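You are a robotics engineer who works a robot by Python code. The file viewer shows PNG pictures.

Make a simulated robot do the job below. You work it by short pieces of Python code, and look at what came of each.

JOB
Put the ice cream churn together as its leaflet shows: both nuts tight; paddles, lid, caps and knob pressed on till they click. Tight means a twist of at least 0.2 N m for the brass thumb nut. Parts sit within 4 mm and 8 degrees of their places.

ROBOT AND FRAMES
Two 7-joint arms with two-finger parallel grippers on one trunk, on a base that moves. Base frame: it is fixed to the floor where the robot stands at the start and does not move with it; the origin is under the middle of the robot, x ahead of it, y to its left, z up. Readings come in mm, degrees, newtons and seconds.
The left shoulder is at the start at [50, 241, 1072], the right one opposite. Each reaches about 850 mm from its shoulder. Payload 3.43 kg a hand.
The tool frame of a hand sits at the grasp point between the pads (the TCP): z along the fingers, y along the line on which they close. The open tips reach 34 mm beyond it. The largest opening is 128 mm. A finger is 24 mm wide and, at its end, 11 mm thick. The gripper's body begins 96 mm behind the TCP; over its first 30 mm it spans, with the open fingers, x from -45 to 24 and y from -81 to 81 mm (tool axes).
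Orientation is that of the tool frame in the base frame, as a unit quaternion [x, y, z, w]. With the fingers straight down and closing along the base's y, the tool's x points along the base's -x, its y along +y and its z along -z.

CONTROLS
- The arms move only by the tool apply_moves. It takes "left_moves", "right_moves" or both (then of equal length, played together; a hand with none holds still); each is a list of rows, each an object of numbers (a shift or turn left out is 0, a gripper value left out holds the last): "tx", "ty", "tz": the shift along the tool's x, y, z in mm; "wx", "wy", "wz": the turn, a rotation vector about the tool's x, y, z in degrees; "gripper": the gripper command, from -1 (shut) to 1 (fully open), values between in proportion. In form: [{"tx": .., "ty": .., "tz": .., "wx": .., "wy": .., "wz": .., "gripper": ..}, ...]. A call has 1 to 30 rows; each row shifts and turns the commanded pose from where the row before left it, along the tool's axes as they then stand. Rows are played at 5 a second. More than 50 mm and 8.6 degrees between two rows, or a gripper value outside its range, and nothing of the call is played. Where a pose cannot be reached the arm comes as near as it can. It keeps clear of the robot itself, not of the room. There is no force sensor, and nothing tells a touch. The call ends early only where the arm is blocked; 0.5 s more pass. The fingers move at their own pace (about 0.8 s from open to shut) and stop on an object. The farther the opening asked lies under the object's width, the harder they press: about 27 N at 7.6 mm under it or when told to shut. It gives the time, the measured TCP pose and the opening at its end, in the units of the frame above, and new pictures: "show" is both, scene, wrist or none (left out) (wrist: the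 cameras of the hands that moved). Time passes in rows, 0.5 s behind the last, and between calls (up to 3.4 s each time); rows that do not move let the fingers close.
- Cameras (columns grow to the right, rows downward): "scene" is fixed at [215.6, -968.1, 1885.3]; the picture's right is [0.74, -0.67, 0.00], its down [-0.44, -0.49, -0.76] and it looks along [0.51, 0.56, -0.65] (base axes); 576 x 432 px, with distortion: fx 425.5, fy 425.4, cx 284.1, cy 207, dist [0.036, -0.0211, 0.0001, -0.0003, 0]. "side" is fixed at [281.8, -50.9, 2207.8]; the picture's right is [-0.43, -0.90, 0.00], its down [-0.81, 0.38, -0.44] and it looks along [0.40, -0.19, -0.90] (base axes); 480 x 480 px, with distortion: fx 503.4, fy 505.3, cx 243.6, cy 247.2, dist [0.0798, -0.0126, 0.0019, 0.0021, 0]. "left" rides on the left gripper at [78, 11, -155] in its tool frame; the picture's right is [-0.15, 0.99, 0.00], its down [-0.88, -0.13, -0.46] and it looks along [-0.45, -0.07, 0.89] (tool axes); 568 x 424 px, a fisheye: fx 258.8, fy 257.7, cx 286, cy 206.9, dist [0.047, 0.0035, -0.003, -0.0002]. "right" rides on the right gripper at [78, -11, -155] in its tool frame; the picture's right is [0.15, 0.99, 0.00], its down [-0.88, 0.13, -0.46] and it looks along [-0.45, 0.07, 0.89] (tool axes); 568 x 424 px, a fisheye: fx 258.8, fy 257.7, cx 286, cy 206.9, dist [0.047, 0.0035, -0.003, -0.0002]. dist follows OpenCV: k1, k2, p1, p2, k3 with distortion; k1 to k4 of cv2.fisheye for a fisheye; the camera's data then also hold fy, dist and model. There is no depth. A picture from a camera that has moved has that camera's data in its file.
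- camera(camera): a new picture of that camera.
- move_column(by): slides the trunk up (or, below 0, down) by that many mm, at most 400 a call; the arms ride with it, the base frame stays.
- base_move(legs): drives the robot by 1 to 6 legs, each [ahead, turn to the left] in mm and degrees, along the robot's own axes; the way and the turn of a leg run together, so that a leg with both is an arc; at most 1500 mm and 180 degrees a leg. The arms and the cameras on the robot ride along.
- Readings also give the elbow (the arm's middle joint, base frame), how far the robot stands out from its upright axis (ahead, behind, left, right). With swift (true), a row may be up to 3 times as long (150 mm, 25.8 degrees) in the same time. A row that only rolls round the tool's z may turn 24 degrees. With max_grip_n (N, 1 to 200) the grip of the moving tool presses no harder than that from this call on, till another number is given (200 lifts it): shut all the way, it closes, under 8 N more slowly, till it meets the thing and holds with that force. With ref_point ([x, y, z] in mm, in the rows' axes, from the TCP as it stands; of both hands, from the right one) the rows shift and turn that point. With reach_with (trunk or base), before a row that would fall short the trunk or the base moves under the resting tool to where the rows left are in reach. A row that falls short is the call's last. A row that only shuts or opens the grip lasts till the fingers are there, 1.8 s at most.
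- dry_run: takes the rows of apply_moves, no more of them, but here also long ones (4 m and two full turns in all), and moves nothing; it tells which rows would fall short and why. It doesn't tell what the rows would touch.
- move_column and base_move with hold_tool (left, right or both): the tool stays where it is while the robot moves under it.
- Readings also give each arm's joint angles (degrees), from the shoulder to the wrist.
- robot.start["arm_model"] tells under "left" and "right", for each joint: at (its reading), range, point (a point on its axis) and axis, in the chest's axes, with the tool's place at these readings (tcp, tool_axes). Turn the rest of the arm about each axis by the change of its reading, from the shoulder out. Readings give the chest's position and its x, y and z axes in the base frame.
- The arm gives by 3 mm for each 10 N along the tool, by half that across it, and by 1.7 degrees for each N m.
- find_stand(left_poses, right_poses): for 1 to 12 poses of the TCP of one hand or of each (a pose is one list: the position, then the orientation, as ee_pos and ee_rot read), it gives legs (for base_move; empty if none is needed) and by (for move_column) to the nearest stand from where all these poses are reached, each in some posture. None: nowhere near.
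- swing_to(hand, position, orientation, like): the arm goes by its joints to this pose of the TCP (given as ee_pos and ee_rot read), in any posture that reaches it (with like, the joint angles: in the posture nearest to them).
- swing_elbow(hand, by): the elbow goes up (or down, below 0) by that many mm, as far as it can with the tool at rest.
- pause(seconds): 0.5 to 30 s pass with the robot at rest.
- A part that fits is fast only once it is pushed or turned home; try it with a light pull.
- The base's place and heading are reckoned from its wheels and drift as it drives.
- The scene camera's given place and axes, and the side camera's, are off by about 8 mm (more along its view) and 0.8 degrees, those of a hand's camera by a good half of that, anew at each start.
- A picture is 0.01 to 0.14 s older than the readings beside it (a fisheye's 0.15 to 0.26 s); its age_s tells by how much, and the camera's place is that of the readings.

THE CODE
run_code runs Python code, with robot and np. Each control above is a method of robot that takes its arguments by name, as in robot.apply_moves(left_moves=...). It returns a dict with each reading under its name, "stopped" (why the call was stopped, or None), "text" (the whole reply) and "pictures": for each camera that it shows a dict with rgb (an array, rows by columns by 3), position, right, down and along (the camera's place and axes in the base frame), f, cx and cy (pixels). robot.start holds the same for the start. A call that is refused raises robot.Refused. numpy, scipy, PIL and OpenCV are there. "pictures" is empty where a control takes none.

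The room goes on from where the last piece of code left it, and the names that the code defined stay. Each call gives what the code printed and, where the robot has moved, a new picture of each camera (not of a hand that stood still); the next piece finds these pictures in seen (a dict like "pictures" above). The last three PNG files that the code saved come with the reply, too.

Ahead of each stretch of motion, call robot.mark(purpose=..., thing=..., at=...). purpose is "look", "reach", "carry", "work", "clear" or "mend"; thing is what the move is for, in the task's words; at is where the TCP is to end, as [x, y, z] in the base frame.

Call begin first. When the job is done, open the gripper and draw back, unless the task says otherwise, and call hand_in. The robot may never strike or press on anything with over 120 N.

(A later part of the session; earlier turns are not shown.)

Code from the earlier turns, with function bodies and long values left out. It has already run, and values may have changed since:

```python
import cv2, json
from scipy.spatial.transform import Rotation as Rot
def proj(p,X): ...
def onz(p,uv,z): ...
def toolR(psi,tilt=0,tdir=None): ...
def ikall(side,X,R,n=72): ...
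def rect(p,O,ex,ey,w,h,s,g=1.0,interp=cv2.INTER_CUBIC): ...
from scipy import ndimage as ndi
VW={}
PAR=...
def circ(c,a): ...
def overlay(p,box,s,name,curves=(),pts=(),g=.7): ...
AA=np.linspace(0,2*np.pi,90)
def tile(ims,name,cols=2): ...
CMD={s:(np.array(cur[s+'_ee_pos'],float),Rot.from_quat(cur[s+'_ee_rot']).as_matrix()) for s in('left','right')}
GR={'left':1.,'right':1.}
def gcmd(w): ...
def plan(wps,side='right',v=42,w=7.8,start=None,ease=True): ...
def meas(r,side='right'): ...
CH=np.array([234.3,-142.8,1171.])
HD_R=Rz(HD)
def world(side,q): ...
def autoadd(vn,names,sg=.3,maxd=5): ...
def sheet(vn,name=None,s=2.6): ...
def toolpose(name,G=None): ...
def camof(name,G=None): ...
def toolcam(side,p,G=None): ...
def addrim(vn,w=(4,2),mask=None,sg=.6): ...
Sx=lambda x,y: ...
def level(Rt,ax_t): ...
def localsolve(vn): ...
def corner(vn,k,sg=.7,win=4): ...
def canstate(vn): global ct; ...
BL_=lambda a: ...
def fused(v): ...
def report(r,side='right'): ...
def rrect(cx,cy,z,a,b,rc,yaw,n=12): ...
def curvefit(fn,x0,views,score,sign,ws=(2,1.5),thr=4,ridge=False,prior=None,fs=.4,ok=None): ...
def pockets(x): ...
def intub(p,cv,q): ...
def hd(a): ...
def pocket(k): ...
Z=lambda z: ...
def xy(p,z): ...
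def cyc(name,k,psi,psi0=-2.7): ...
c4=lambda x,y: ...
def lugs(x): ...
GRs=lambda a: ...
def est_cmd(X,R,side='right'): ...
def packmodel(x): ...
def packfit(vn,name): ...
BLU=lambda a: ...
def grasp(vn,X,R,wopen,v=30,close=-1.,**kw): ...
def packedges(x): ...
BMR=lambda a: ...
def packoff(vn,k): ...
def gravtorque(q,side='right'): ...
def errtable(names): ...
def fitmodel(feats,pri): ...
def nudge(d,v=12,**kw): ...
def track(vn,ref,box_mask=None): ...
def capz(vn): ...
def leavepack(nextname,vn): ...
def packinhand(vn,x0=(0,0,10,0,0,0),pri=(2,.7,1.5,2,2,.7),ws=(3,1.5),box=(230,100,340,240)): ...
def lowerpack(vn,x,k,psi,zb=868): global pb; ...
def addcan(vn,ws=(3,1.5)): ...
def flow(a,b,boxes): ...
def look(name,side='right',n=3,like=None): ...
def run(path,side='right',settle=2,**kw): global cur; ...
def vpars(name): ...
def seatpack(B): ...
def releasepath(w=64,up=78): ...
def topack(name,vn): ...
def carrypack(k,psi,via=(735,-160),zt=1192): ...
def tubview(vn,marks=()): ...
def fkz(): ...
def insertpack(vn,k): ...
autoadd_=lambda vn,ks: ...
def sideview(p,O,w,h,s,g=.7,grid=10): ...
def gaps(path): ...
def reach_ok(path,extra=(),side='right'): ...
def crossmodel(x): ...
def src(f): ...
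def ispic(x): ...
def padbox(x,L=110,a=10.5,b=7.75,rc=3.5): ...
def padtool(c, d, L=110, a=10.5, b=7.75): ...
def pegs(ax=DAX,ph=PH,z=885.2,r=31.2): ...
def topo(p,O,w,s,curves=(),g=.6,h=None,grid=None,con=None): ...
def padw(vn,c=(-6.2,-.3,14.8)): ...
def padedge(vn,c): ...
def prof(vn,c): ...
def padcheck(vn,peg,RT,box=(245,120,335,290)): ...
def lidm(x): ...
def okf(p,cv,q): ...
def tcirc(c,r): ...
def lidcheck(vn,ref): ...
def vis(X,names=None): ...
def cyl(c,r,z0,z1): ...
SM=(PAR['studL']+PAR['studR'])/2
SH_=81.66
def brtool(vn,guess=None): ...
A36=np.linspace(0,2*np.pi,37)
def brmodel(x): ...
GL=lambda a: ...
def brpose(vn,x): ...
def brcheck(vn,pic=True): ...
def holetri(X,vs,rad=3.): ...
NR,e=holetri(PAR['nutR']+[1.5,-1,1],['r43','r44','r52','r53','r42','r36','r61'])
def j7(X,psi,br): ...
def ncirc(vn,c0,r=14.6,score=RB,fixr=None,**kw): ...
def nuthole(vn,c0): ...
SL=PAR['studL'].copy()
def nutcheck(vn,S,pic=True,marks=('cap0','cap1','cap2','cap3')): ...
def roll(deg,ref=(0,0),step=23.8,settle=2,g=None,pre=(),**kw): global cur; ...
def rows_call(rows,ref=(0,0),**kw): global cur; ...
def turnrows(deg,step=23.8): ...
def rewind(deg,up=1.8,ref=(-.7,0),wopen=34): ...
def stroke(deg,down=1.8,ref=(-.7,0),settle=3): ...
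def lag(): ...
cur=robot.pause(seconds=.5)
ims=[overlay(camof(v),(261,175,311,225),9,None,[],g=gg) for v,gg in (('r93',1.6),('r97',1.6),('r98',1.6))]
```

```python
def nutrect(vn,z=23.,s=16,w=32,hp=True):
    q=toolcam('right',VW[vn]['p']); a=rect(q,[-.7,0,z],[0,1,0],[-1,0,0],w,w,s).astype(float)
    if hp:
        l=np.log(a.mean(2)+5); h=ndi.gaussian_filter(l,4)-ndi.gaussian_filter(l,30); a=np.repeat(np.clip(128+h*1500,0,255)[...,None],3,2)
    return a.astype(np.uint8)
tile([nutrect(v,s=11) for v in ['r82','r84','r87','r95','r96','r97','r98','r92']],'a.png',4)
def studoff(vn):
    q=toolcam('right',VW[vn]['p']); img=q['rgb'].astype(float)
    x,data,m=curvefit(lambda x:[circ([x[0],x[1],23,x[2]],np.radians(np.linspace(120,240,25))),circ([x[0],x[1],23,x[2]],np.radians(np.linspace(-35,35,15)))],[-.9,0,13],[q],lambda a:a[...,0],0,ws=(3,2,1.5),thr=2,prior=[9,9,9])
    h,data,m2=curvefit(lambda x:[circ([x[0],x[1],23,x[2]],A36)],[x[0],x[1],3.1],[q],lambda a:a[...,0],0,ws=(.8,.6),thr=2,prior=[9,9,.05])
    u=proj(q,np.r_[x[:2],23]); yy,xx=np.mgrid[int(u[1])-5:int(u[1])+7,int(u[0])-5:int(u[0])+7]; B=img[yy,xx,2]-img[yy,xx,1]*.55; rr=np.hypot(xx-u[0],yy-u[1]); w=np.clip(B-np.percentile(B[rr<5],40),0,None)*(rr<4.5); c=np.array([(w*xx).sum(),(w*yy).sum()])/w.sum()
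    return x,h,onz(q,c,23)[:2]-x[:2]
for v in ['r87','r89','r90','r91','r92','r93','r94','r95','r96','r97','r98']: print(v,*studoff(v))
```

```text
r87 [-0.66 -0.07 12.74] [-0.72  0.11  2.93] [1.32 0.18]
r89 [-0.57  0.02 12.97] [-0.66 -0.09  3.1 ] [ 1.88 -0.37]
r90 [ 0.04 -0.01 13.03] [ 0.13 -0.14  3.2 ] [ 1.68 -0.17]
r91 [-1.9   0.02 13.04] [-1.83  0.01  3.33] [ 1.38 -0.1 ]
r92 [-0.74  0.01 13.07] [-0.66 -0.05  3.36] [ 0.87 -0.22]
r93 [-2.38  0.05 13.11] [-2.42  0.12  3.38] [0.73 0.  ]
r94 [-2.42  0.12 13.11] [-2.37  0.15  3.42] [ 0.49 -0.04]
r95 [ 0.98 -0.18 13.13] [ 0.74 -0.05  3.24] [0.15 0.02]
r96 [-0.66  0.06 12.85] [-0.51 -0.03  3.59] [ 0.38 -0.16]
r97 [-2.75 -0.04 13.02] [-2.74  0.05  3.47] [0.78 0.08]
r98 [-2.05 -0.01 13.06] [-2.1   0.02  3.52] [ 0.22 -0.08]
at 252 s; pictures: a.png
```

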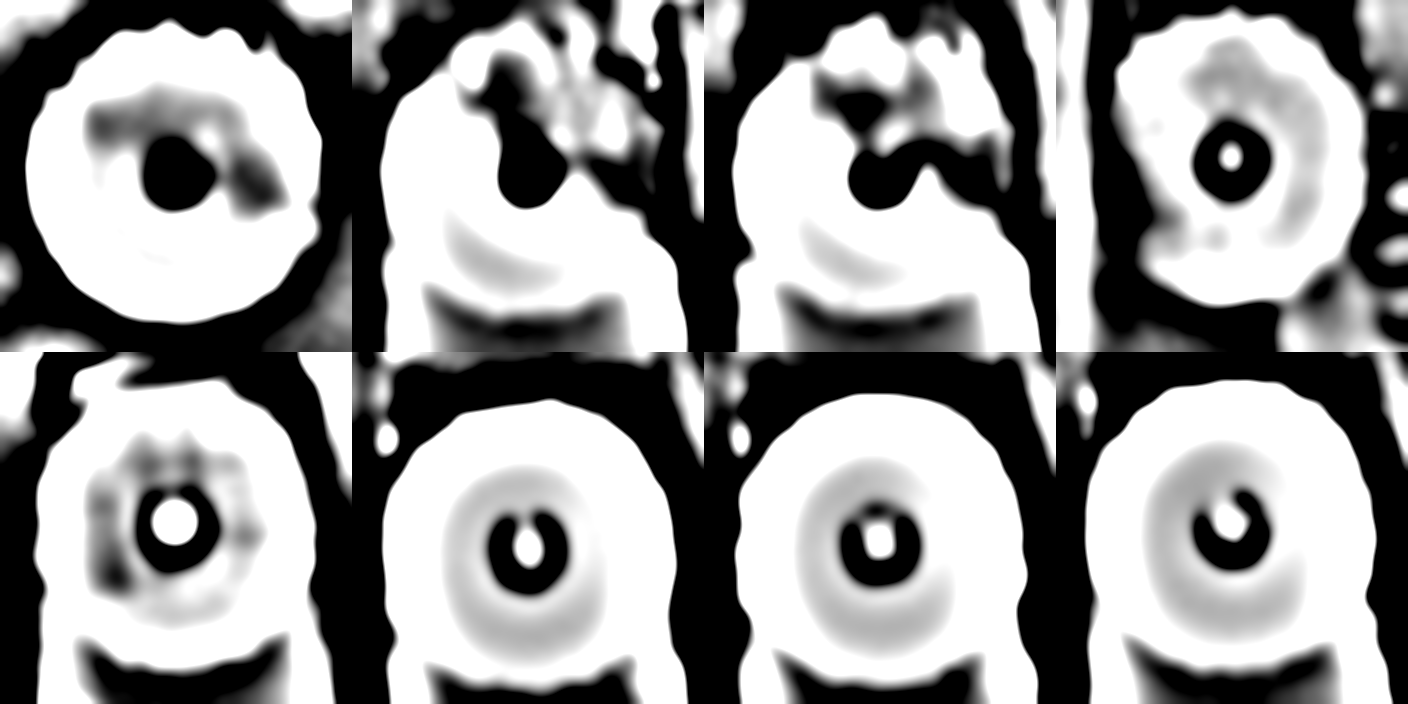

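```python
rows_call([dict(gripper=gcmd(34)),dict(tz=-.3)]+turnrows(-178)+[{},dict(gripper=-1.),{}],(-.7,0)); print('lag',lag()); look('r99',n=10)
rows_call([dict(wz=4.5),dict(wz=4.5)],(-.7,0)); print('lag',lag()); cur=robot.pause(seconds=.5); print('lag',lag()); look('r100',n=10)
def polar(vn,z=23.,rs=(9,16),arc=(-100,100),s=5):
    q=toolcam('right',VW[vn]['p']); x=studoff(vn)[0]; aa=np.radians(np.arange(arc[0],arc[1],1/s)); rr=np.arange(rs[1],rs[0],-.05)
    P_=np.stack([x[0]+rr[:,None]*np.cos(aa),x[1]+rr[:,None]*np.sin(aa),np.full((len(rr),len(aa)),z)],-1)
    m=proj(q,P_.reshape(-1,3)).reshape(len(rr),len(aa),2).astype(np.float32); a=cv2.remap(q['rgb'],m[...,0],m[...,1],cv2.INTER_CUBIC).astype(float)
    l=a[...,:2].mean(2); h=l-ndi.gaussian_filter1d(l,s*9,axis=1); return a.astype(np.uint8),np.repeat(np.clip(128+h*7,0,255)[...,None],3,2).astype(np.uint8)
a,b=polar('r99'); c,d=polar('r100'); tile([a,c,b,d],'a.png',1)
```

```text
t 256.2 stop None pos [ 724.   211.1 1044.5] err [-1.2   0.13 -1.5 ] fkerr [-0.69 -0.64 -2.1 ] rerr [-0.16 -0.02  0.  ] open 23.7 q [101.0, 15.1, -89.1, 53.8, -83.6, 99.4, -15.1] elbow [695.3, -83.7, 1228.9] chestz 1172.0
lag [np.float64(0.2), np.float64(0.0)]
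t 256.9 stop None pos [ 724.1  210.9 1043.1] err [-1.2  -0.08 -2.9 ] fkerr [-0.66  0.08 -2.73] rerr [-0.33  0.15  1.12] open 23.5 q [101.0, 14.7, -89.3, 53.1, -83.5, 99.5, -7.5] elbow [692.6, -83.6, 1230.0] chestz 1172.1
lag [np.float64(1.28), np.float64(1.12)]
lag [np.float64(0.88), np.float64(0.8)]
at 257 s; pictures: scene, right, side, a.png
```

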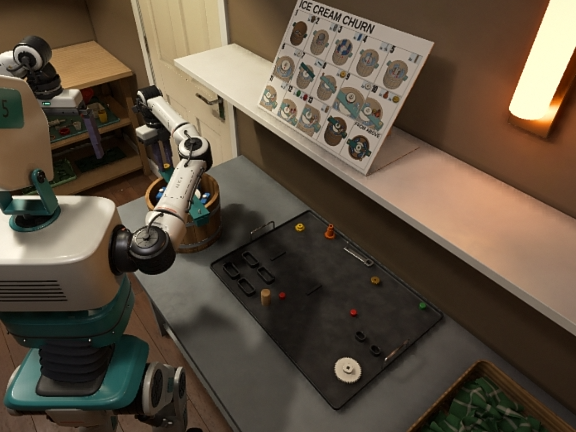

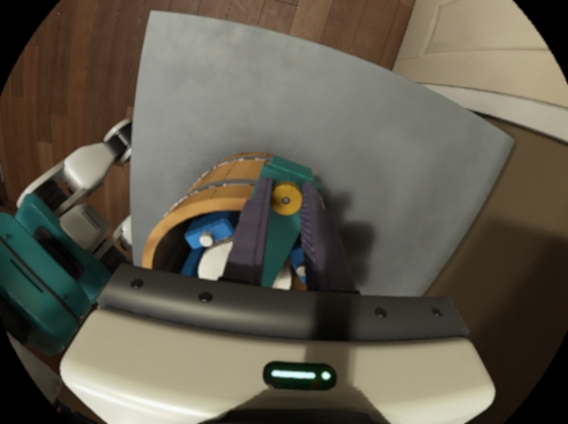

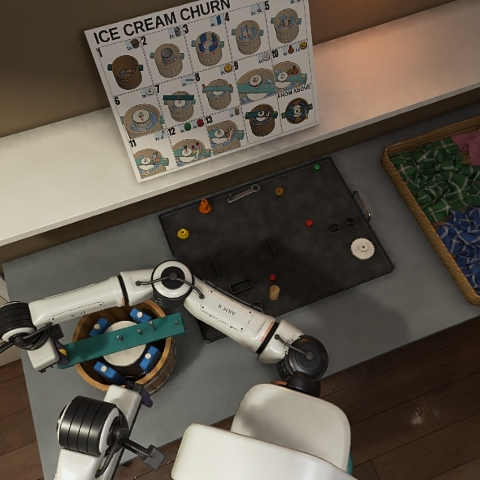

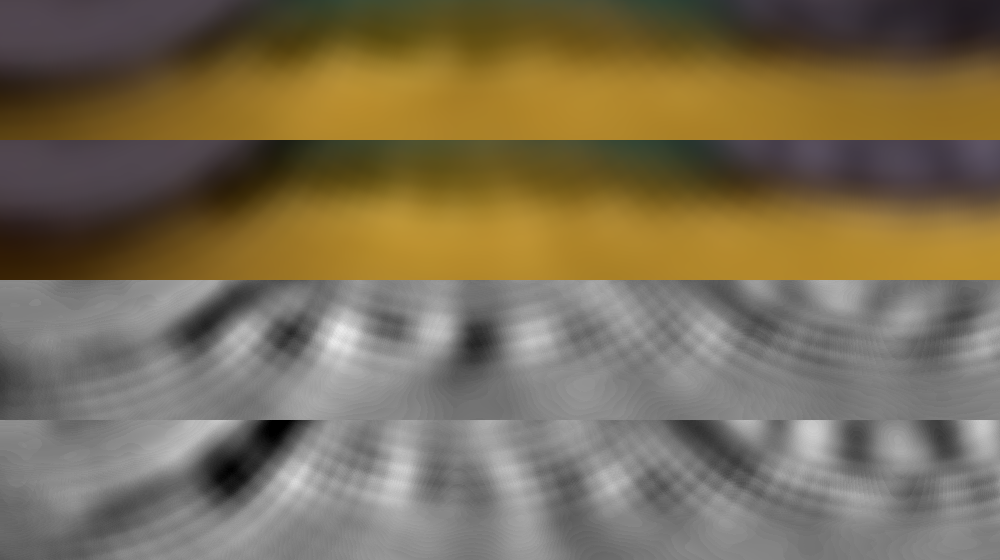

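```python
NR[2]=838.3
for psi in (135,150):
    for t in (0,3,5,8):
        R_=toolR(psi,t,psi-180); X_=xy(NR,831)-R_[:,2]*29
        S_=ikall('right',HD_R.T@(X_-CH),HD_R.T@R_,24); S_=[s for s in S_ if s[0][5]>0 and s[1]>2 and s[0][2]<0]
        print(psi,t,np.linalg.norm(X_-236*R_[:,2]-[447,-268,1171]).round(),len(S_),np.round(S_[len(S_)//2][0]) if S_ else '')
print(CH, CMD['right'][0], np.degrees(np.arctan2(CMD['right'][1][1,0],CMD['right'][1][0,0])))
```

```text
135 0 620.0 0 
135 3 607.0 6 [  65.   81.  -86.   20.  -74.   77. -149.]
135 5 599.0 5 [  48.   85.  -64.   30.  -81.   75. -143.]
135 8 586.0 5 [ -47.  106.  -22.   40.  -26.   56. -148.]
150 0 620.0 0 
150 3 606.0 6 [  64.   82.  -84.   22.  -74.   77. -164.]
150 5 597.0 5 [  98.   86. -129.   32.  -65.   70. -159.]
150 8 584.0 4 [ -21.   96.  -20.   42.  -57.   62. -156.]
[ 234.3 -142.8 1171. ] [ 725.3   210.98 1046.  ] 93.49999999999986
at 257 s; pictures: none, as the robot has not moved
```

```python
Xc,Rc=CMD['right']; RN=toolR(145,5.5,-35); Xg=xy(NR,831.5)-RN[:,2]*30.5; print(Xg)
g0=GR['right']; GR['right']=gcmd(36)
path=plan([(xy(Xc,1068),Rc,36),(xy(Xc,1082)+[16,-25,0],toolR(96),38),((762,50,1080),toolR(104),40),((792,-110,1015),toolR(114),40),((850,-300,955),toolR(127,2,-35),40),((965,-480,905),toolR(141,5.5,-35),40),(Xg-RN[:,2]*28,RN,40)])
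GR['right']=g0
gaps(path)
if reach_ok(path,[(Xg,RN)]):
    robot.mark(purpose='clear',thing='first brass nut',at=[float(v) for v in xy(Xc,1068)])
    run([(Xc,Rc,gcmd(36))],settle=0)
    robot.mark(purpose='reach',thing='second brass nut',at=[float(v) for v in Xg])
    run(path); p=look('r101'); print(autoadd('r101',['red2','red1'],maxd=4)); X,R=toolpose('r101'); print(X,X-Xg,Rot.from_matrix(R@RN.T).as_rotvec(degrees=True))
    u=proj(p,NR); overlay(p,(u[0]-40,u[1]-35,u[0]+40,u[1]+35),9,'a.png',cyl(NR,13,824.2,838.3)+cyl(NR,3,838.3,838.3))
```

```text
[1006.2  -518.35  861.86]
rows 22 shelf/wall gaps: hand 7 wrist 28
every row is in reach
t 258.2 stop None pos [ 724.8  210.9 1042.1] err [-0.5  -0.08 -3.9 ] fkerr [-1.01 -0.09 -3.81] rerr [-0.33  0.15  0.39] open 35.7 q [100.9, 14.9, -89.3, 53.5, -83.5, 99.3, -6.5] elbow [691.7, -83.0, 1229.6] chestz 1172.0
t 263.2 stop None pos [1004.3 -519.9  889. ] err [ 0.3  -3.09 -0.73] fkerr [ 0.77 -2.97 -2.53] rerr [0.06 0.07 0.27] open 39.7 q [89.4, 89.4, -105.1, 35.9, -79.9, 76.2, -151.0] elbow [696.2, -456.1, 1168.4] chestz 1172.9
['red1']
[1004.51 -519.69  888.27] [-1.69 -1.35 26.41] [0.   0.21 0.36]
at 263 s; pictures: scene, right, side, a.png
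```

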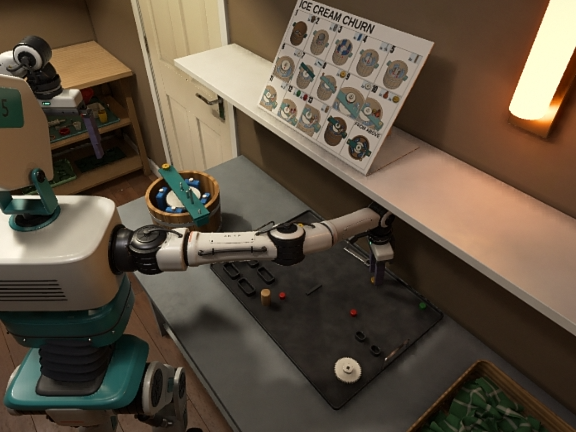

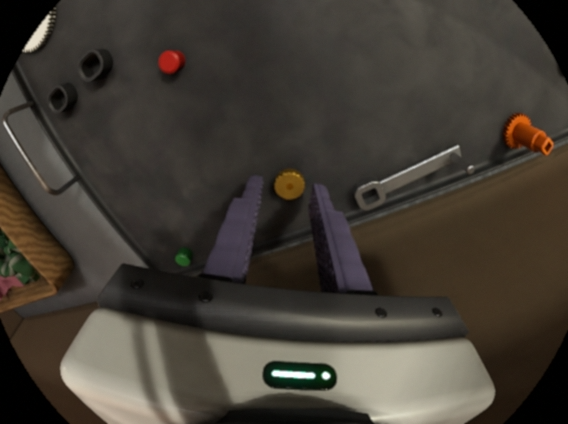

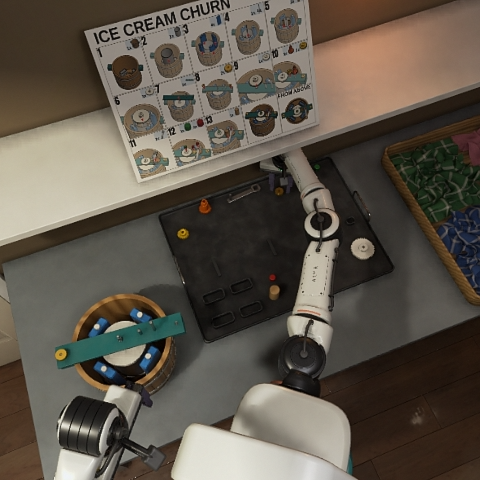

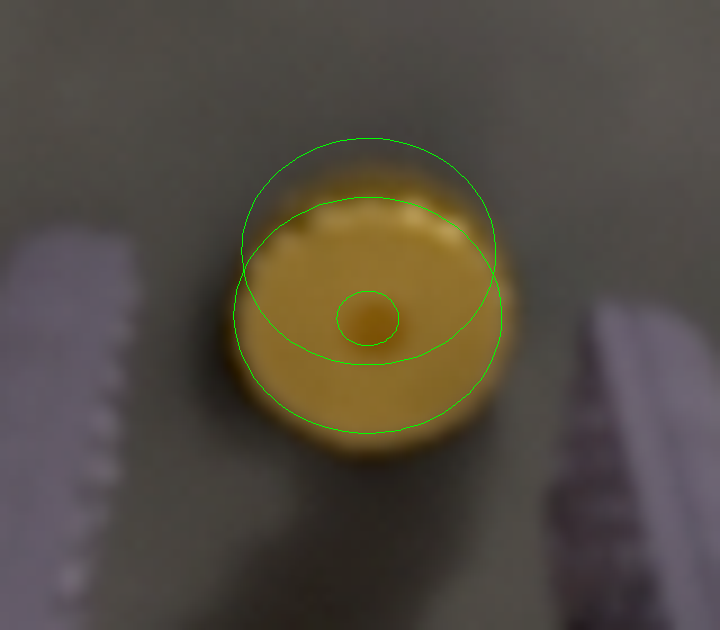

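```python
NRv=NR+[1.0,-.25,0]; RN=toolR(158,5.5,-22); Xg=xy(NRv,831.5)-RN[:,2]*30.5
X,R=toolpose('r101'); e=X-CMD['right'][0]; Xn=Xg-e*[.6,.6,1]+[0,0,.3]
path=plan([(Xn-RN[:,2]*10,RN,38),(Xn,RN,37)],v=10,w=7,ease=False); gaps(path[1:])
if reach_ok(path):
    run(path); p=look('r102'); X,R=toolpose('r102'); print(X-Xg,Rot.from_matrix(R@RN.T).as_rotvec(degrees=True))
    def nutfit(vn,c0,nrm):
        q=toolcam('right',VW[vn]['p']); nrm=np.array(nrm,float); ey=np.array([0,1.,0]); ex_=np.cross(ey,nrm); ex_/=np.linalg.norm(ex_); ey=np.cross(nrm,ex_); Q=np.c_[ex_,ey,nrm]
        def fn(x): return [circ([x[0],x[1],0,x[2]],np.radians(np.linspace(a,b,20)))@Q.T+c0 for a,b in ((115,245),)]
        x,data,m=curvefit(fn,[0,0,13],[q],lambda a:a[...,0],0,ws=(3,2,1.5),thr=2,prior=[9,9,.02]); c=c0+Q@[x[0],x[1],0]
        return c,[circ([0,0,dz,r_],AA)@Q.T+c for dz,r_ in ((0,13),(0,3),(8,13))],q
    nd=R.T@[0,0,-1.]; c,cv,q=nutfit('r102',R.T@(NRv-X),nd); print(R.T@(NRv-X),c,nd); overlay(q,(256,170,316,230),10,'a.png',cv)
```

```text
rows 2 shelf/wall gaps: hand 18 wrist 47
every row is in reach
t 264.4 stop None pos [1005.6 -517.9  861.9] err [-0.98 -0.45 -1.72] fkerr [ 0.67 -0.48 -3.28] rerr [-0.1   0.03  0.18] open 36.5 q [82.8, 87.4, -108.4, 33.2, -69.7, 70.7, -166.4] elbow [699.3, -444.3, 1159.3] chestz 1172.9
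[-0.33  1.23 -0.68] [-0.04  0.1   0.26]
[-1.51 -1.01 23.12] [-0.71 -2.96 23.05] [0.09 0.   1.  ]
at 264 s; pictures: scene, right, side, a.png
```

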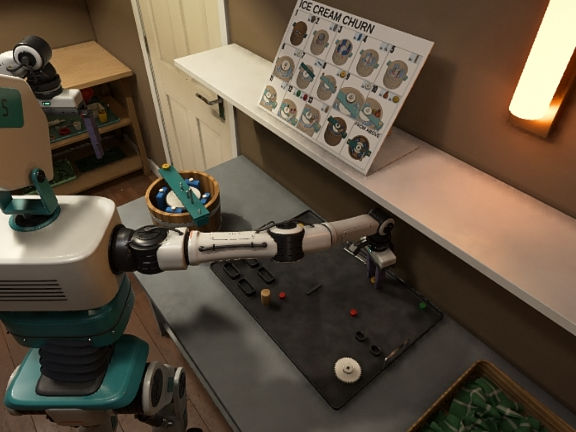

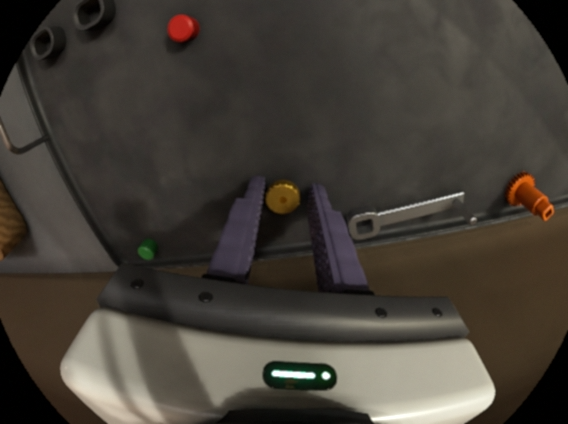

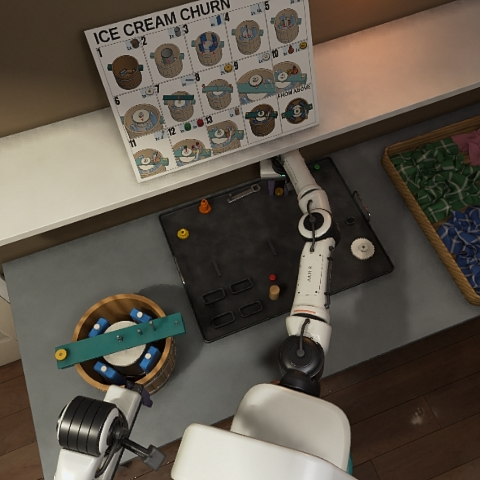

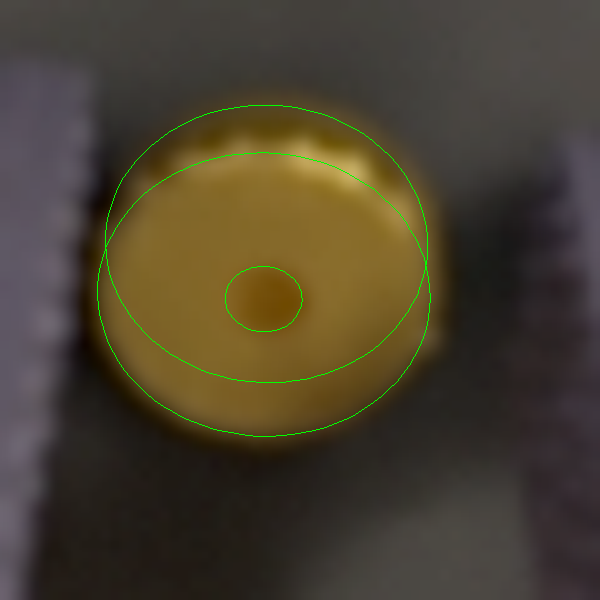

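```python
Xc,Rc=CMD['right']; Xc=Xc+Rc@[0,-1.6,0]
r=run([(Xc,Rc,GR['right']),(Xc,Rc,-1.)],settle=1); look('r103'); c,cv,q=nutfit('r103',np.array([-.7,0,23.05]),nd); print(c)
TL=lambda psi:toolR(psi,5.5,psi-180)
SR=PAR['studR'].copy(); nb=c+nd*14.2; PSI0=264.; Xt=SR+[0,0,9]-TL(PSI0)@nb; print(nb,Xt)
carry=plan([(Xc+[-2,1,22],Rc),((960,-485,915),TL(160)),((850,-330,960),TL(184)),((770,-205,1035),TL(214)),((716,-120,1074),TL(243)),(Xt+[3,-8,8],TL(261)),(Xt,TL(PSI0))])
gaps(carry); ok=reach_ok(carry,[(xy(SR,1048),toolR(PSI0-a)) for a in (0,110,220,325)])
if ok and 22<r['right_gripper_width']<28:
    robot.mark(purpose='carry',thing='second brass nut',at=[float(v) for v in Xt-[0,0,17]])
    run(carry); look('r104'); c2,cv,q=nutfit('r104',c,nd); print(c2); sheet('r104','a.png')
```

```text
t 265.5 stop None pos [1004.1 -519.4  861.4] err [-1.88 -0.47 -2.22] fkerr [ 0.07  0.32 -4.29] rerr [0.01 0.01 0.19] open 24.5 q [82.7, 87.7, -108.5, 33.6, -69.5, 70.5, -166.4] elbow [697.3, -449.1, 1163.3] chestz 1172.9
[-2.57 -0.09 23.23]
[-1.23 -0.07 37.36] [ 683.07  -67.43 1066.91]
rows 19 shelf/wall gaps: hand 21 wrist 36
every row is in reach
t 269.9 stop None pos [ 681.4  -68.3 1066.3] err [-1.67 -0.87 -0.61] fkerr [-0.75 -0.13 -0.82] rerr [0.13 0.52 0.02] open 24.5 q [103.5, 70.6, -77.7, 124.3, -73.1, 102.5, -159.1] elbow [736.3, -371.2, 1201.6] chestz 1171.9
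[-2.29 -0.04 23.2 ]
at 270 s; pictures: scene, right, side, a.png
```

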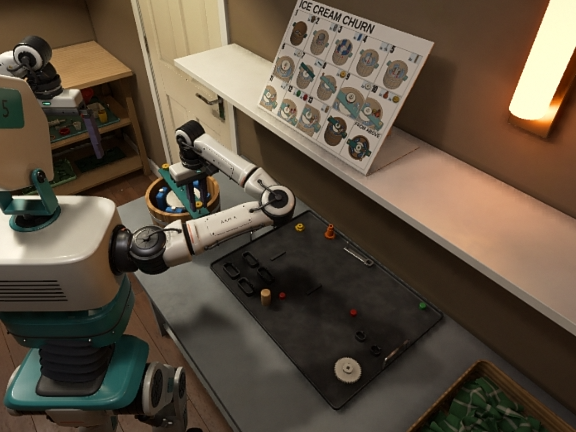

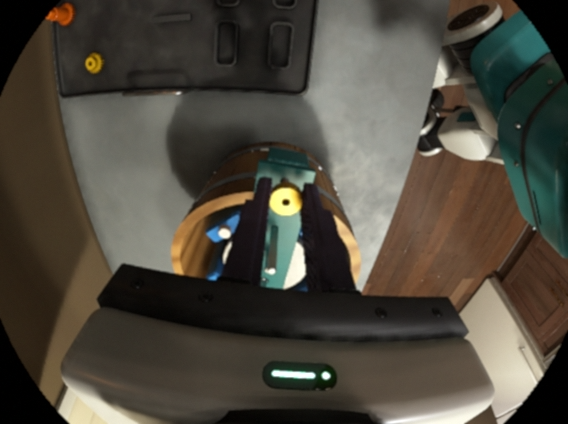

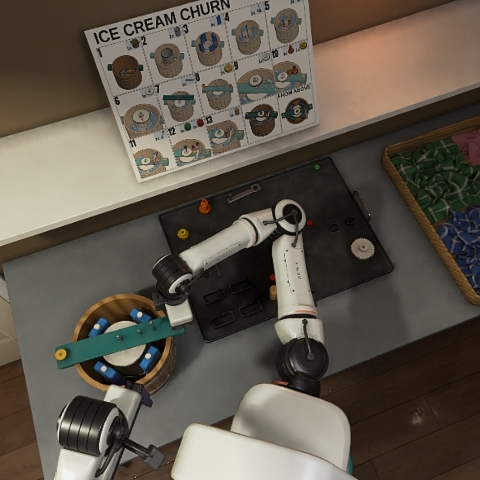

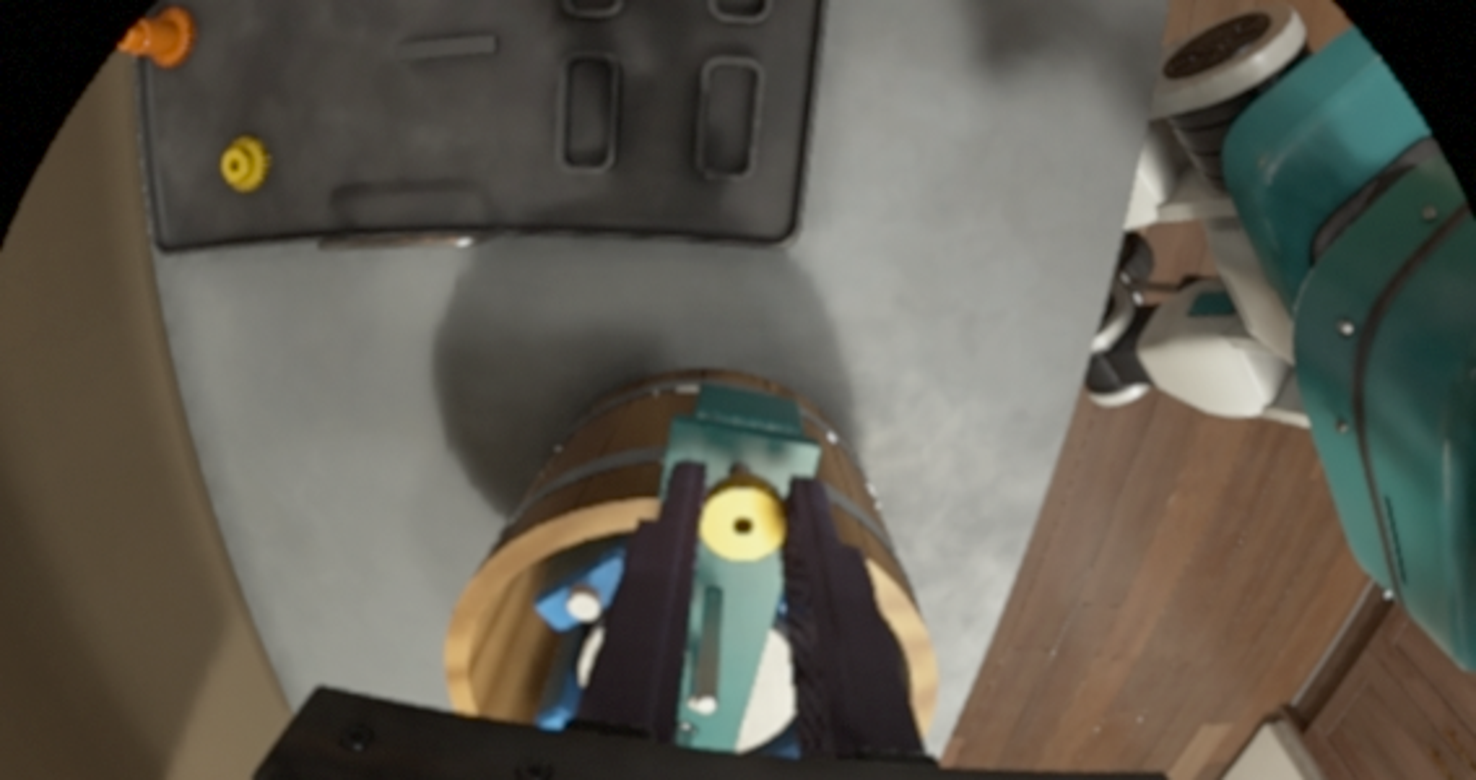

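```python
nb=(c+c2)/2+nd*14.2
addrim('r104',(4,2)); print(autoadd('r104',['cap3','yellow'],maxd=3)); localsolve('r104'); print(PAR['n_r104']); p=camof('r104'); X,R=toolpose('r104'); print(X+R@nb-SR,R@nd)
BRW=np.r_[SM[:2],1006.6]
def brout(c=BRW,h=SH_): return [rrect(c[0],c[1],c[2],152.9,26,.3,h,n=60)]
tile([overlay(p,(245,145,325,215),8,None,brout()+cyl(SR,3,1006.6,1020.6),g=.5),overlay(p,(245,145,325,215),8,None,[],g=.5)],'a.png')
```

```text
['cap3', 'yellow']
[ 0.06 -0.68  0.62 -0.1  -0.1  -0.01]
[-1.46 -0.73  9.15] [-0.01  0.   -1.  ]
at 270 s; pictures: a.png
```

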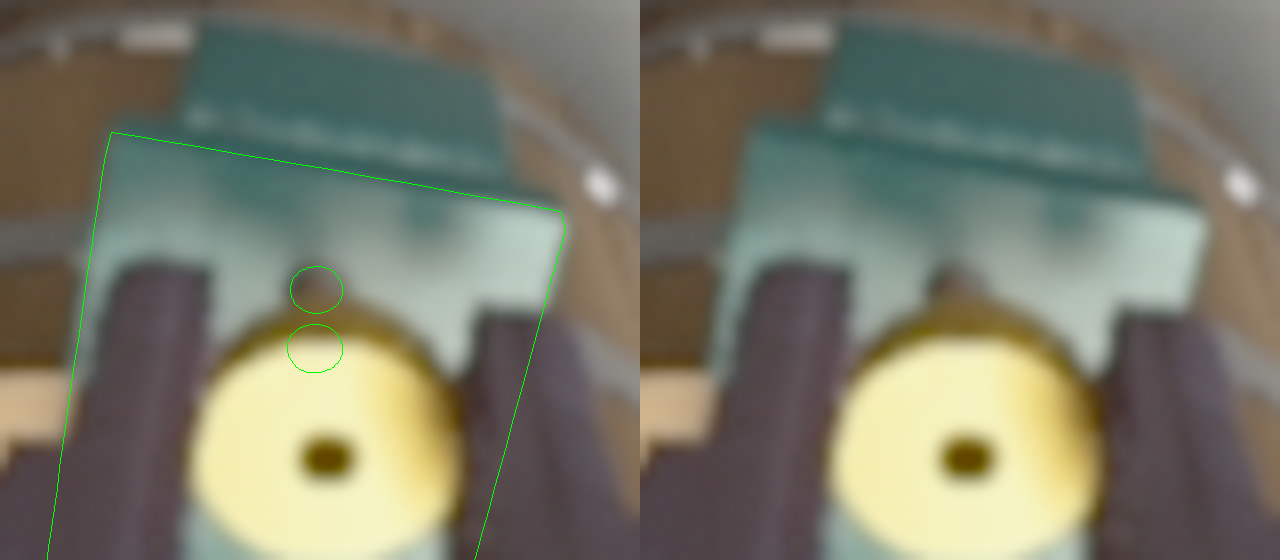

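```python
Xc,Rc=CMD['right']
run([(Xc+[1.1,.5,-d],Rc,-1.) for d in (3,6.5)]); nutcheck('r105',SR,False,marks=('cap3','yellow'))
```

```text
t 270.7 stop None pos [ 682.9  -67.9 1059.3] err [-1.27 -0.97 -1.11] fkerr [-0.02 -0.23 -0.66] rerr [ 0.12  0.37 -0.07] open 24.5 q [102.6, 71.0, -78.0, 124.6, -74.1, 101.7, -159.3] elbow [737.1, -368.8, 1203.2] chestz 1171.9
r105 fkz -0.7 nut bottom-stud [ 0.18 -0.05  2.39] rot err [-0.02  0.37  0.03] j7 -159.3 n [-0.24 -0.5   0.35 -0.05 -0.03  0.02]
at 271 s; pictures: scene, right, side
```

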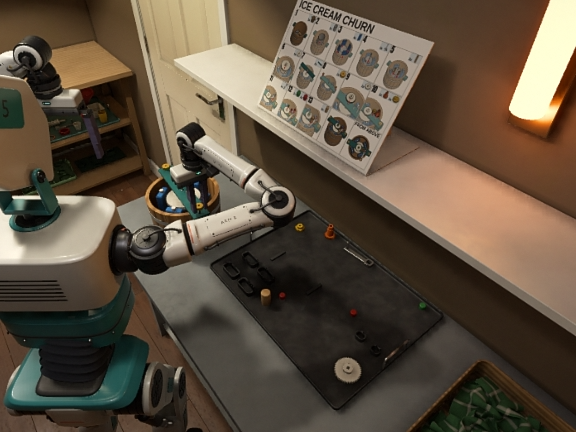

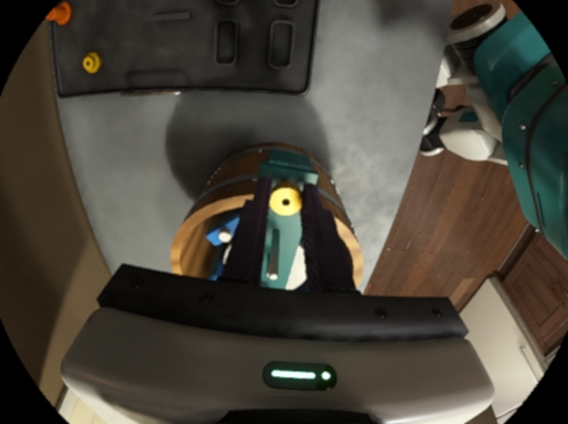

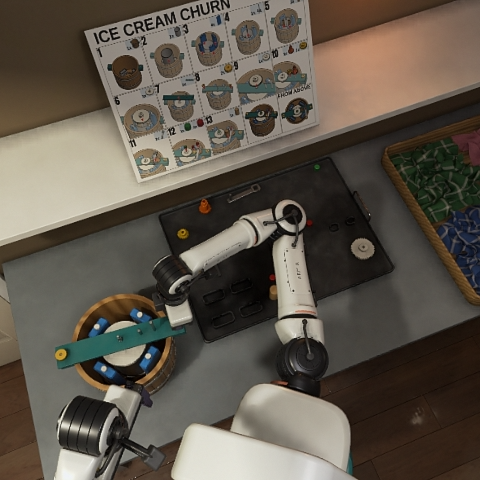

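```python
Xc,Rc=CMD['right']
run([(Xc+[0,0,-d],Rc,-1.) for d in (3,7,10.5,13.5)]); nutcheck('r106',SR,True,marks=('cap3','yellow'))
```

```text
t 272.0 stop None pos [ 683.9  -67.4 1046. ] err [-0.27 -0.47 -0.91] fkerr [-0.46  0.32 -0.43] rerr [-0.04  0.37  0.09] open 24.2 q [100.9, 71.6, -78.7, 125.7, -75.8, 100.0, -159.5] elbow [738.6, -371.4, 1199.4] chestz 1172.0
r106 fkz -0.4 nut bottom-stud [ -0.46   0.6  -10.56] rot err [0.01 0.29 0.09] j7 -159.5 n [-0.81 -0.17  0.92  0.02  0.03 -0.  ]
at 272 s; pictures: scene, right, side, a.png
```

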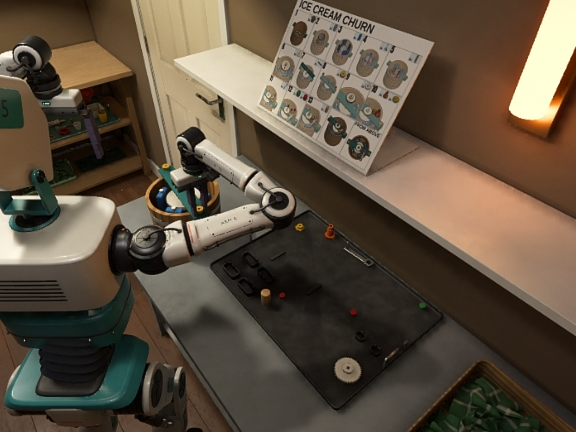

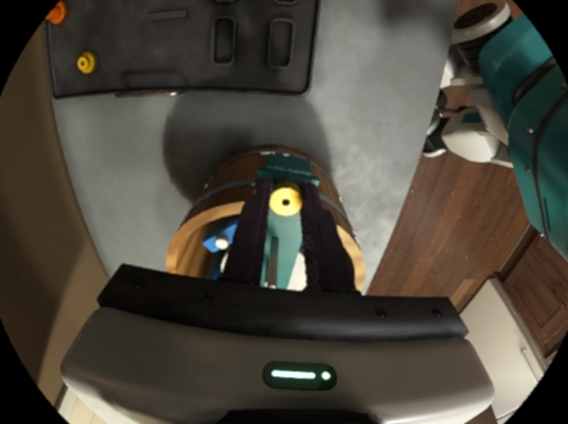

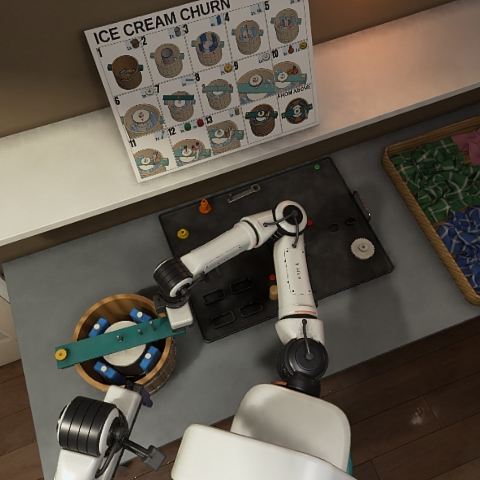

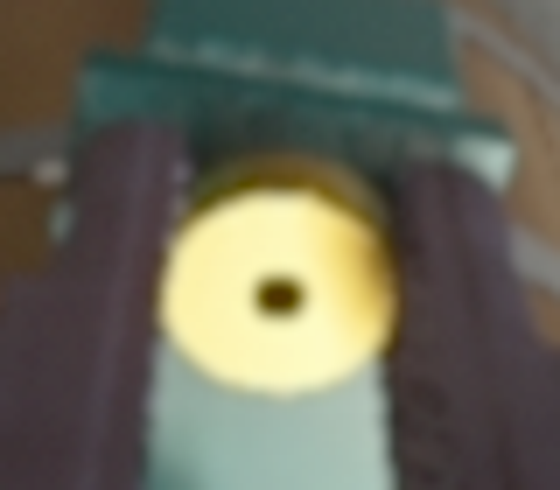

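```python
nudge([0,0,-2.5]); nutcheck('r107',SR,True,marks=('cap3','yellow')); print(nutfit('r107',c,nd)[0])
```

```text
t 272.7 stop None pos [ 683.8  -67.5 1046. ] err [-0.37 -0.57  1.59] fkerr [-0.09  0.38  1.96] rerr [ 0.03  0.12 -0.  ] open 24.2 q [100.9, 71.6, -78.7, 125.8, -76.0, 100.0, -159.4] elbow [738.6, -371.4, 1199.4] chestz 1171.8
r107 fkz 2.0 nut bottom-stud [ -0.38   0.54 -10.5 ] rot err [-0.01  0.1   0.12] j7 -159.4 n [-0.79 -0.03  0.72  0.02 -0.02  0.07]
[-2.69 -0.01 23.24]
at 273 s; pictures: scene, side, a.png
```

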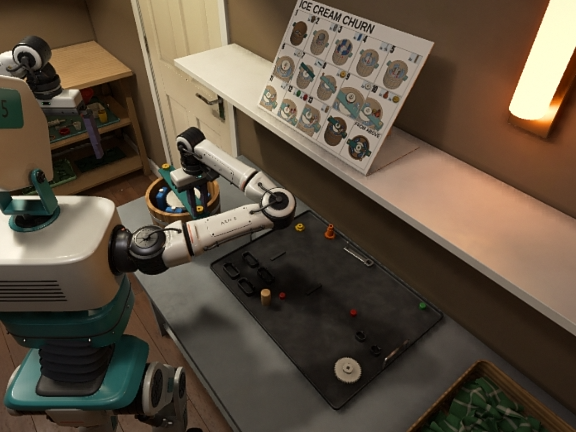

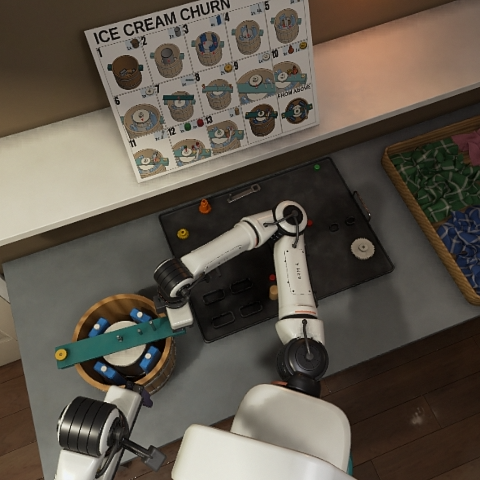

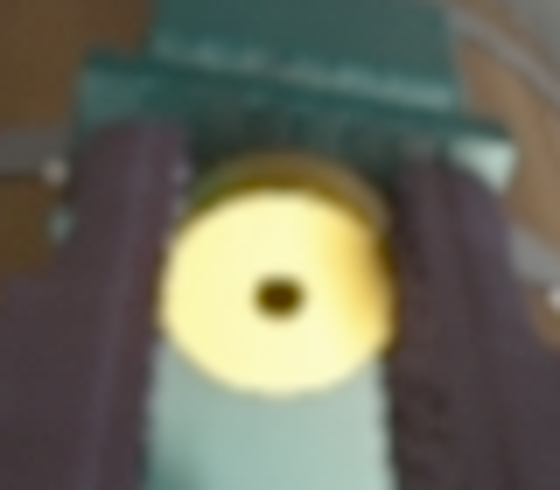

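```python
robot.mark(purpose='work',thing='second brass nut, screw on',at=[float(v) for v in xy(SR,1043)])
Xc,Rc=CMD['right']; X,R=toolpose('r106'); e=X-VW['r106']['cmd'][0]; print(e)
Xv=xy(SR,1047.6)-e; Rv=toolR(268.5)
run([(Xc+[0,0,2.5],Rc,-1.),(Xc+[0,0,2.5],Rc,gcmd(34)),(Xv,Rv,gcmd(34))],settle=2)
nb=np.array([0,0,36.6]); nutcheck('r108',SR,True,marks=('cap3','yellow')); print(studoff('r108'))
```

```text
[-1.32  0.23  0.44]
t 274.3 stop None pos [ 683.4  -63.9 1044.9] err [-1.57 -1.01 -2.26] fkerr [-0.07 -0.07 -5.01] rerr [ 0.08  0.08 -0.12] open 34.2 q [101.2, 66.7, -80.9, 122.1, -75.5, 103.8, -162.7] elbow [745.9, -346.7, 1205.6] chestz 1172.8
r108 fkz -5.0 nut bottom-stud [  0.48   0.72 -12.53] rot err [0.01 0.06 0.05] j7 -162.7 n [-0.51  1.01  1.1   0.07 -0.04  0.06]
(array([-1.02,  1.02, 13.16]), array([-0.85,  0.9 ,  3.11]), array([ 1.79, -0.39]))
at 274 s; pictures: scene, right, side, a.png
```

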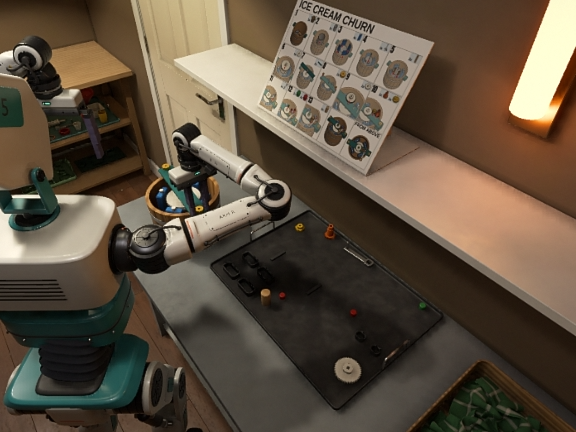

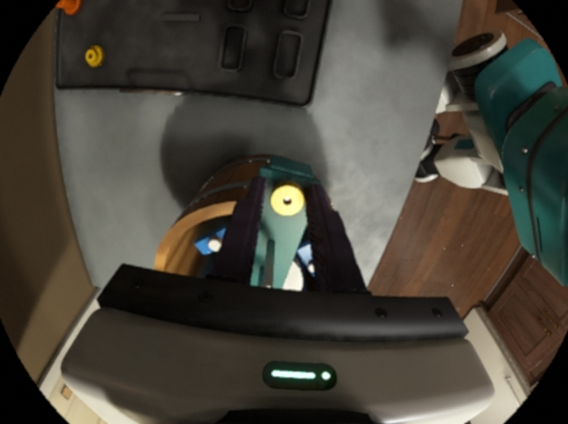

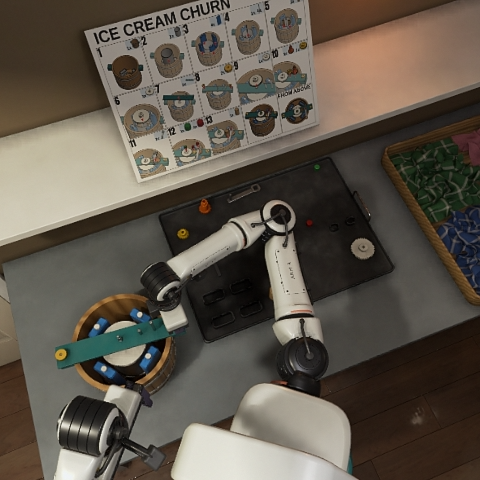

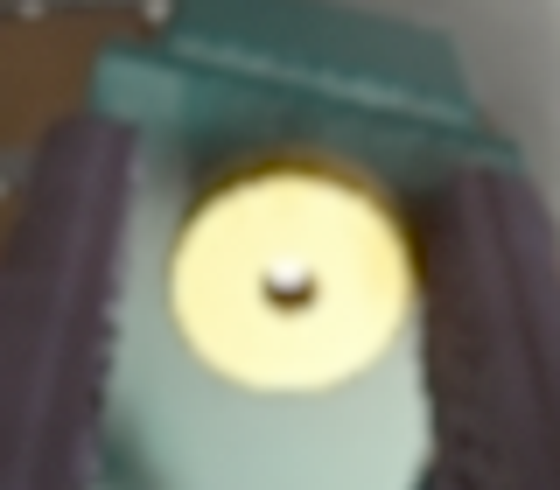

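```python
rf=(.3,0)
rows_call([dict(ty=.6),dict(gripper=-1.)],rf); stroke(326,1.8,rf,settle=0)
for i in range(2):
    rewind(326,1.6 if i==0 else 1.0,rf); stroke(326,1.0,rf,settle=0 if i==0 else 3)
print('lag',lag()); nutcheck('r109',SR,True,marks=('cap3','yellow')); print(studoff('r109'))
def nuttop(vn,S):
    X,R=toolpose(vn); s=R.T@(S-X); x=studoff(vn)[0]; return X[2]-(23+(x[0]-s[0])/.48)
print(nuttop('r108',SR),nuttop('r109',SR))
```

```text
t 275.1 stop None pos [ 682.9  -63.  1045.3] err [-1.47 -0.13 -1.86] fkerr [-0.87  0.4  -5.1 ] rerr [ 0.    0.16 -0.12] open 23.6 q [101.2, 66.5, -80.9, 122.2, -75.4, 103.8, -162.5] elbow [743.0, -345.4, 1206.1] chestz 1172.8
t 278.7 stop None pos [ 681.4  -62.9 1044.5] err [-2.8   0.02 -0.86] fkerr [-0.53  0.26 -2.04] rerr [ 0.    0.   -0.24] open 23.5 q [116.2, 66.6, -97.9, 122.2, -72.5, 98.1, 162.2] elbow [737.0, -354.9, 1231.6] chestz 1172.1
t 283.0 stop None pos [ 683.7  -62.7 1044.6] err [-0.67  0.17 -2.36] fkerr [-0.52 -0.06 -1.42] rerr [-0.24  0.25  0.04] open 24.3 q [101.6, 66.3, -80.7, 121.9, -75.0, 104.4, -162.5] elbow [746.8, -346.1, 1198.2] chestz 1170.5
t 286.5 stop None pos [ 682.7  -62.8 1044. ] err [-1.5   0.12 -1.96] fkerr [-0.94  0.68 -2.27] rerr [ 0.41  0.04 -0.04] open 23.4 q [115.9, 66.8, -97.4, 122.4, -72.6, 98.0, 162.1] elbow [737.2, -355.6, 1230.2] chestz 1170.8
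t 291.2 stop None pos [ 682.8  -64.6 1046.1] err [-1.57 -1.73 -0.86] fkerr [-0.68 -0.92 -0.53] rerr [0.24 0.08 0.12] open 24.4 q [101.5, 66.8, -80.3, 122.2, -74.9, 104.2, -162.6] elbow [744.6, -348.5, 1202.5] chestz 1169.5
t 294.9 stop None pos [ 682.8  -61.6 1044.8] err [-1.4   1.32 -1.16] fkerr [-0.43  0.55 -1.55] rerr [ 0.37  0.19 -0.4 ] open 23.6 q [117.8, 66.7, -99.5, 122.2, -72.1, 97.4, 162.1] elbow [738.3, -352.6, 1233.2] chestz 1169.8
lag [np.float64(-0.48), np.float64(-0.4)]
r109 fkz -1.6 nut bottom-stud [ -1.85   0.99 -12.67] rot err [ 0.33  0.19 -0.37] j7 162.1 n [-1.29  0.05  0.15 -0.08  0.04  0.12]
(array([ 0.57,  0.05, 12.96]), array([0.43, 0.1 , 3.26]), array([ 0.85, -0.2 ]))
1025.5543224400817 1024.1947117389695
at 295 s; pictures: scene, right, side, a.png
```

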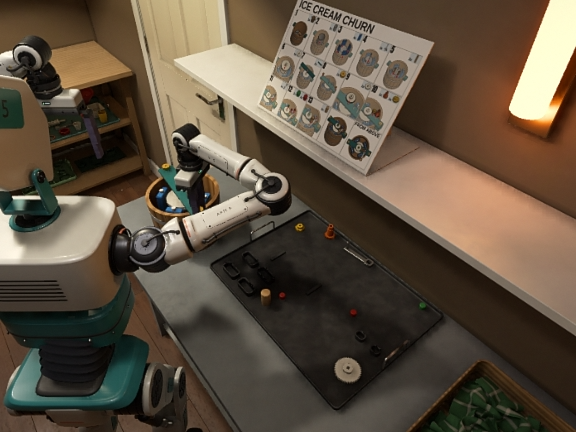

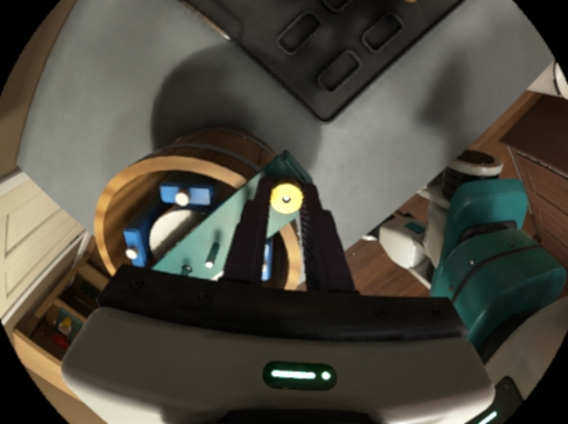

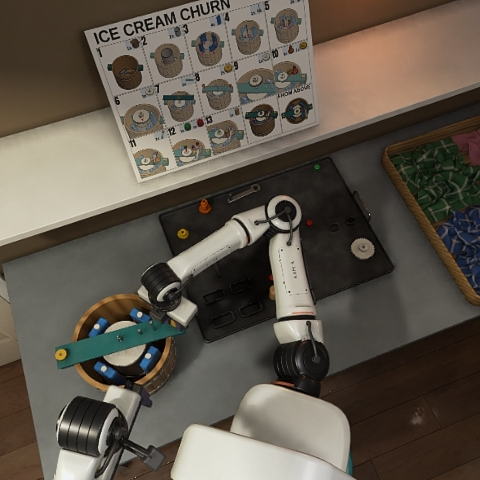

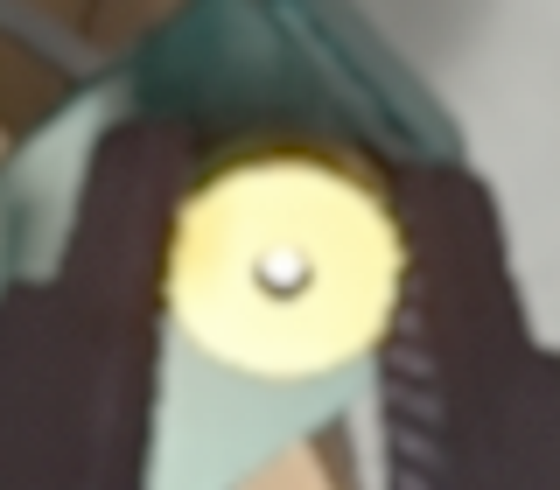

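```python
for i in range(2):
    rewind(326,1.0,rf); stroke(326,1.0,rf,settle=0)
print('lag',lag())
rows_call([dict(tz=-1.),dict(gripper=gcmd(34))]+turnrows(-165)+[{},dict(gripper=-1.),{}],rf); print('lag',lag()); look('r110',n=10)
rows_call([dict(wz=4.5),dict(wz=4.5)],rf); print('lag',lag()); cur=robot.pause(seconds=.5); print('lag',lag()); look('r111',n=10)
a,b=polar('r110'); c_,d=polar('r111'); tile([a,c_,b,d],'a.png',1); print(studoff('r110'),studoff('r111'))
```

```text
t 299.7 stop None pos [ 683.8  -62.5 1043.9] err [-0.57  0.37 -3.06] fkerr [ 0.16 -0.79 -2.46] rerr [-0.24  0.57  0.2 ] open 24.9 q [101.8, 66.6, -81.2, 121.7, -74.8, 104.1, -162.9] elbow [746.8, -347.5, 1206.7] chestz 1171.7
t 303.3 stop None pos [ 683.3  -62.8 1043.6] err [-0.9   0.12 -2.36] fkerr [-0.84  0.94 -3.01] rerr [ 0.31  0.09 -0.14] open 23.3 q [115.3, 66.8, -96.9, 122.3, -72.7, 98.1, 162.0] elbow [739.7, -355.9, 1227.5] chestz 1172.0
t 307.8 stop None pos [ 683.9  -64.5 1043.8] err [-0.47 -1.63 -3.16] fkerr [-0.03 -2.37 -2.71] rerr [-0.32  0.    0.04] open 24.6 q [100.4, 66.7, -79.5, 122.2, -75.3, 104.8, -162.6] elbow [747.4, -348.8, 1201.7] chestz 1171.6
t 311.4 stop None pos [ 683.9  -63.6 1043.4] err [-0.3  -0.68 -2.56] fkerr [ 0.1  -0.6  -0.59] rerr [0.21 0.15 0.11] open 25.0 q [116.6, 66.9, -97.9, 122.2, -72.3, 98.2, 161.6] elbow [738.4, -356.8, 1230.7] chestz 1170.4
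lag [np.float64(0.1), np.float64(0.11)]
t 314.7 stop None pos [ 683.1  -64.8 1045. ] err [-1.35 -1.34 -1.96] fkerr [ 0.33 -1.37 -3.25] rerr [ 0.02 -0.16  0.07] open 23.8 q [108.0, 67.2, -88.3, 122.4, -74.2, 101.5, -2.4] elbow [741.4, -354.2, 1214.6] chestz 1171.8
lag [np.float64(0.1), np.float64(0.07)]
t 316.0 stop None pos [ 682.9  -65.  1045.2] err [-1.5  -1.53 -1.76] fkerr [-0.05 -1.34 -2.69] rerr [-0.07 -0.09  0.58] open 23.8 q [108.1, 67.1, -88.3, 122.4, -74.1, 101.6, 6.3] elbow [743.1, -349.5, 1216.6] chestz 1171.8
lag [np.float64(0.51), np.float64(0.58)]
lag [np.float64(0.43), np.float64(0.42)]
(array([ 2.66, -0.18, 13.29]), array([ 2.41, -0.07,  3.28]), array([0.01, 0.03])) (array([ 2.9 , -0.17, 13.24]), array([ 2.56, -0.14,  3.26]), array([ 0.11, -0.02]))
at 317 s; pictures: scene, right, side, a.png
```

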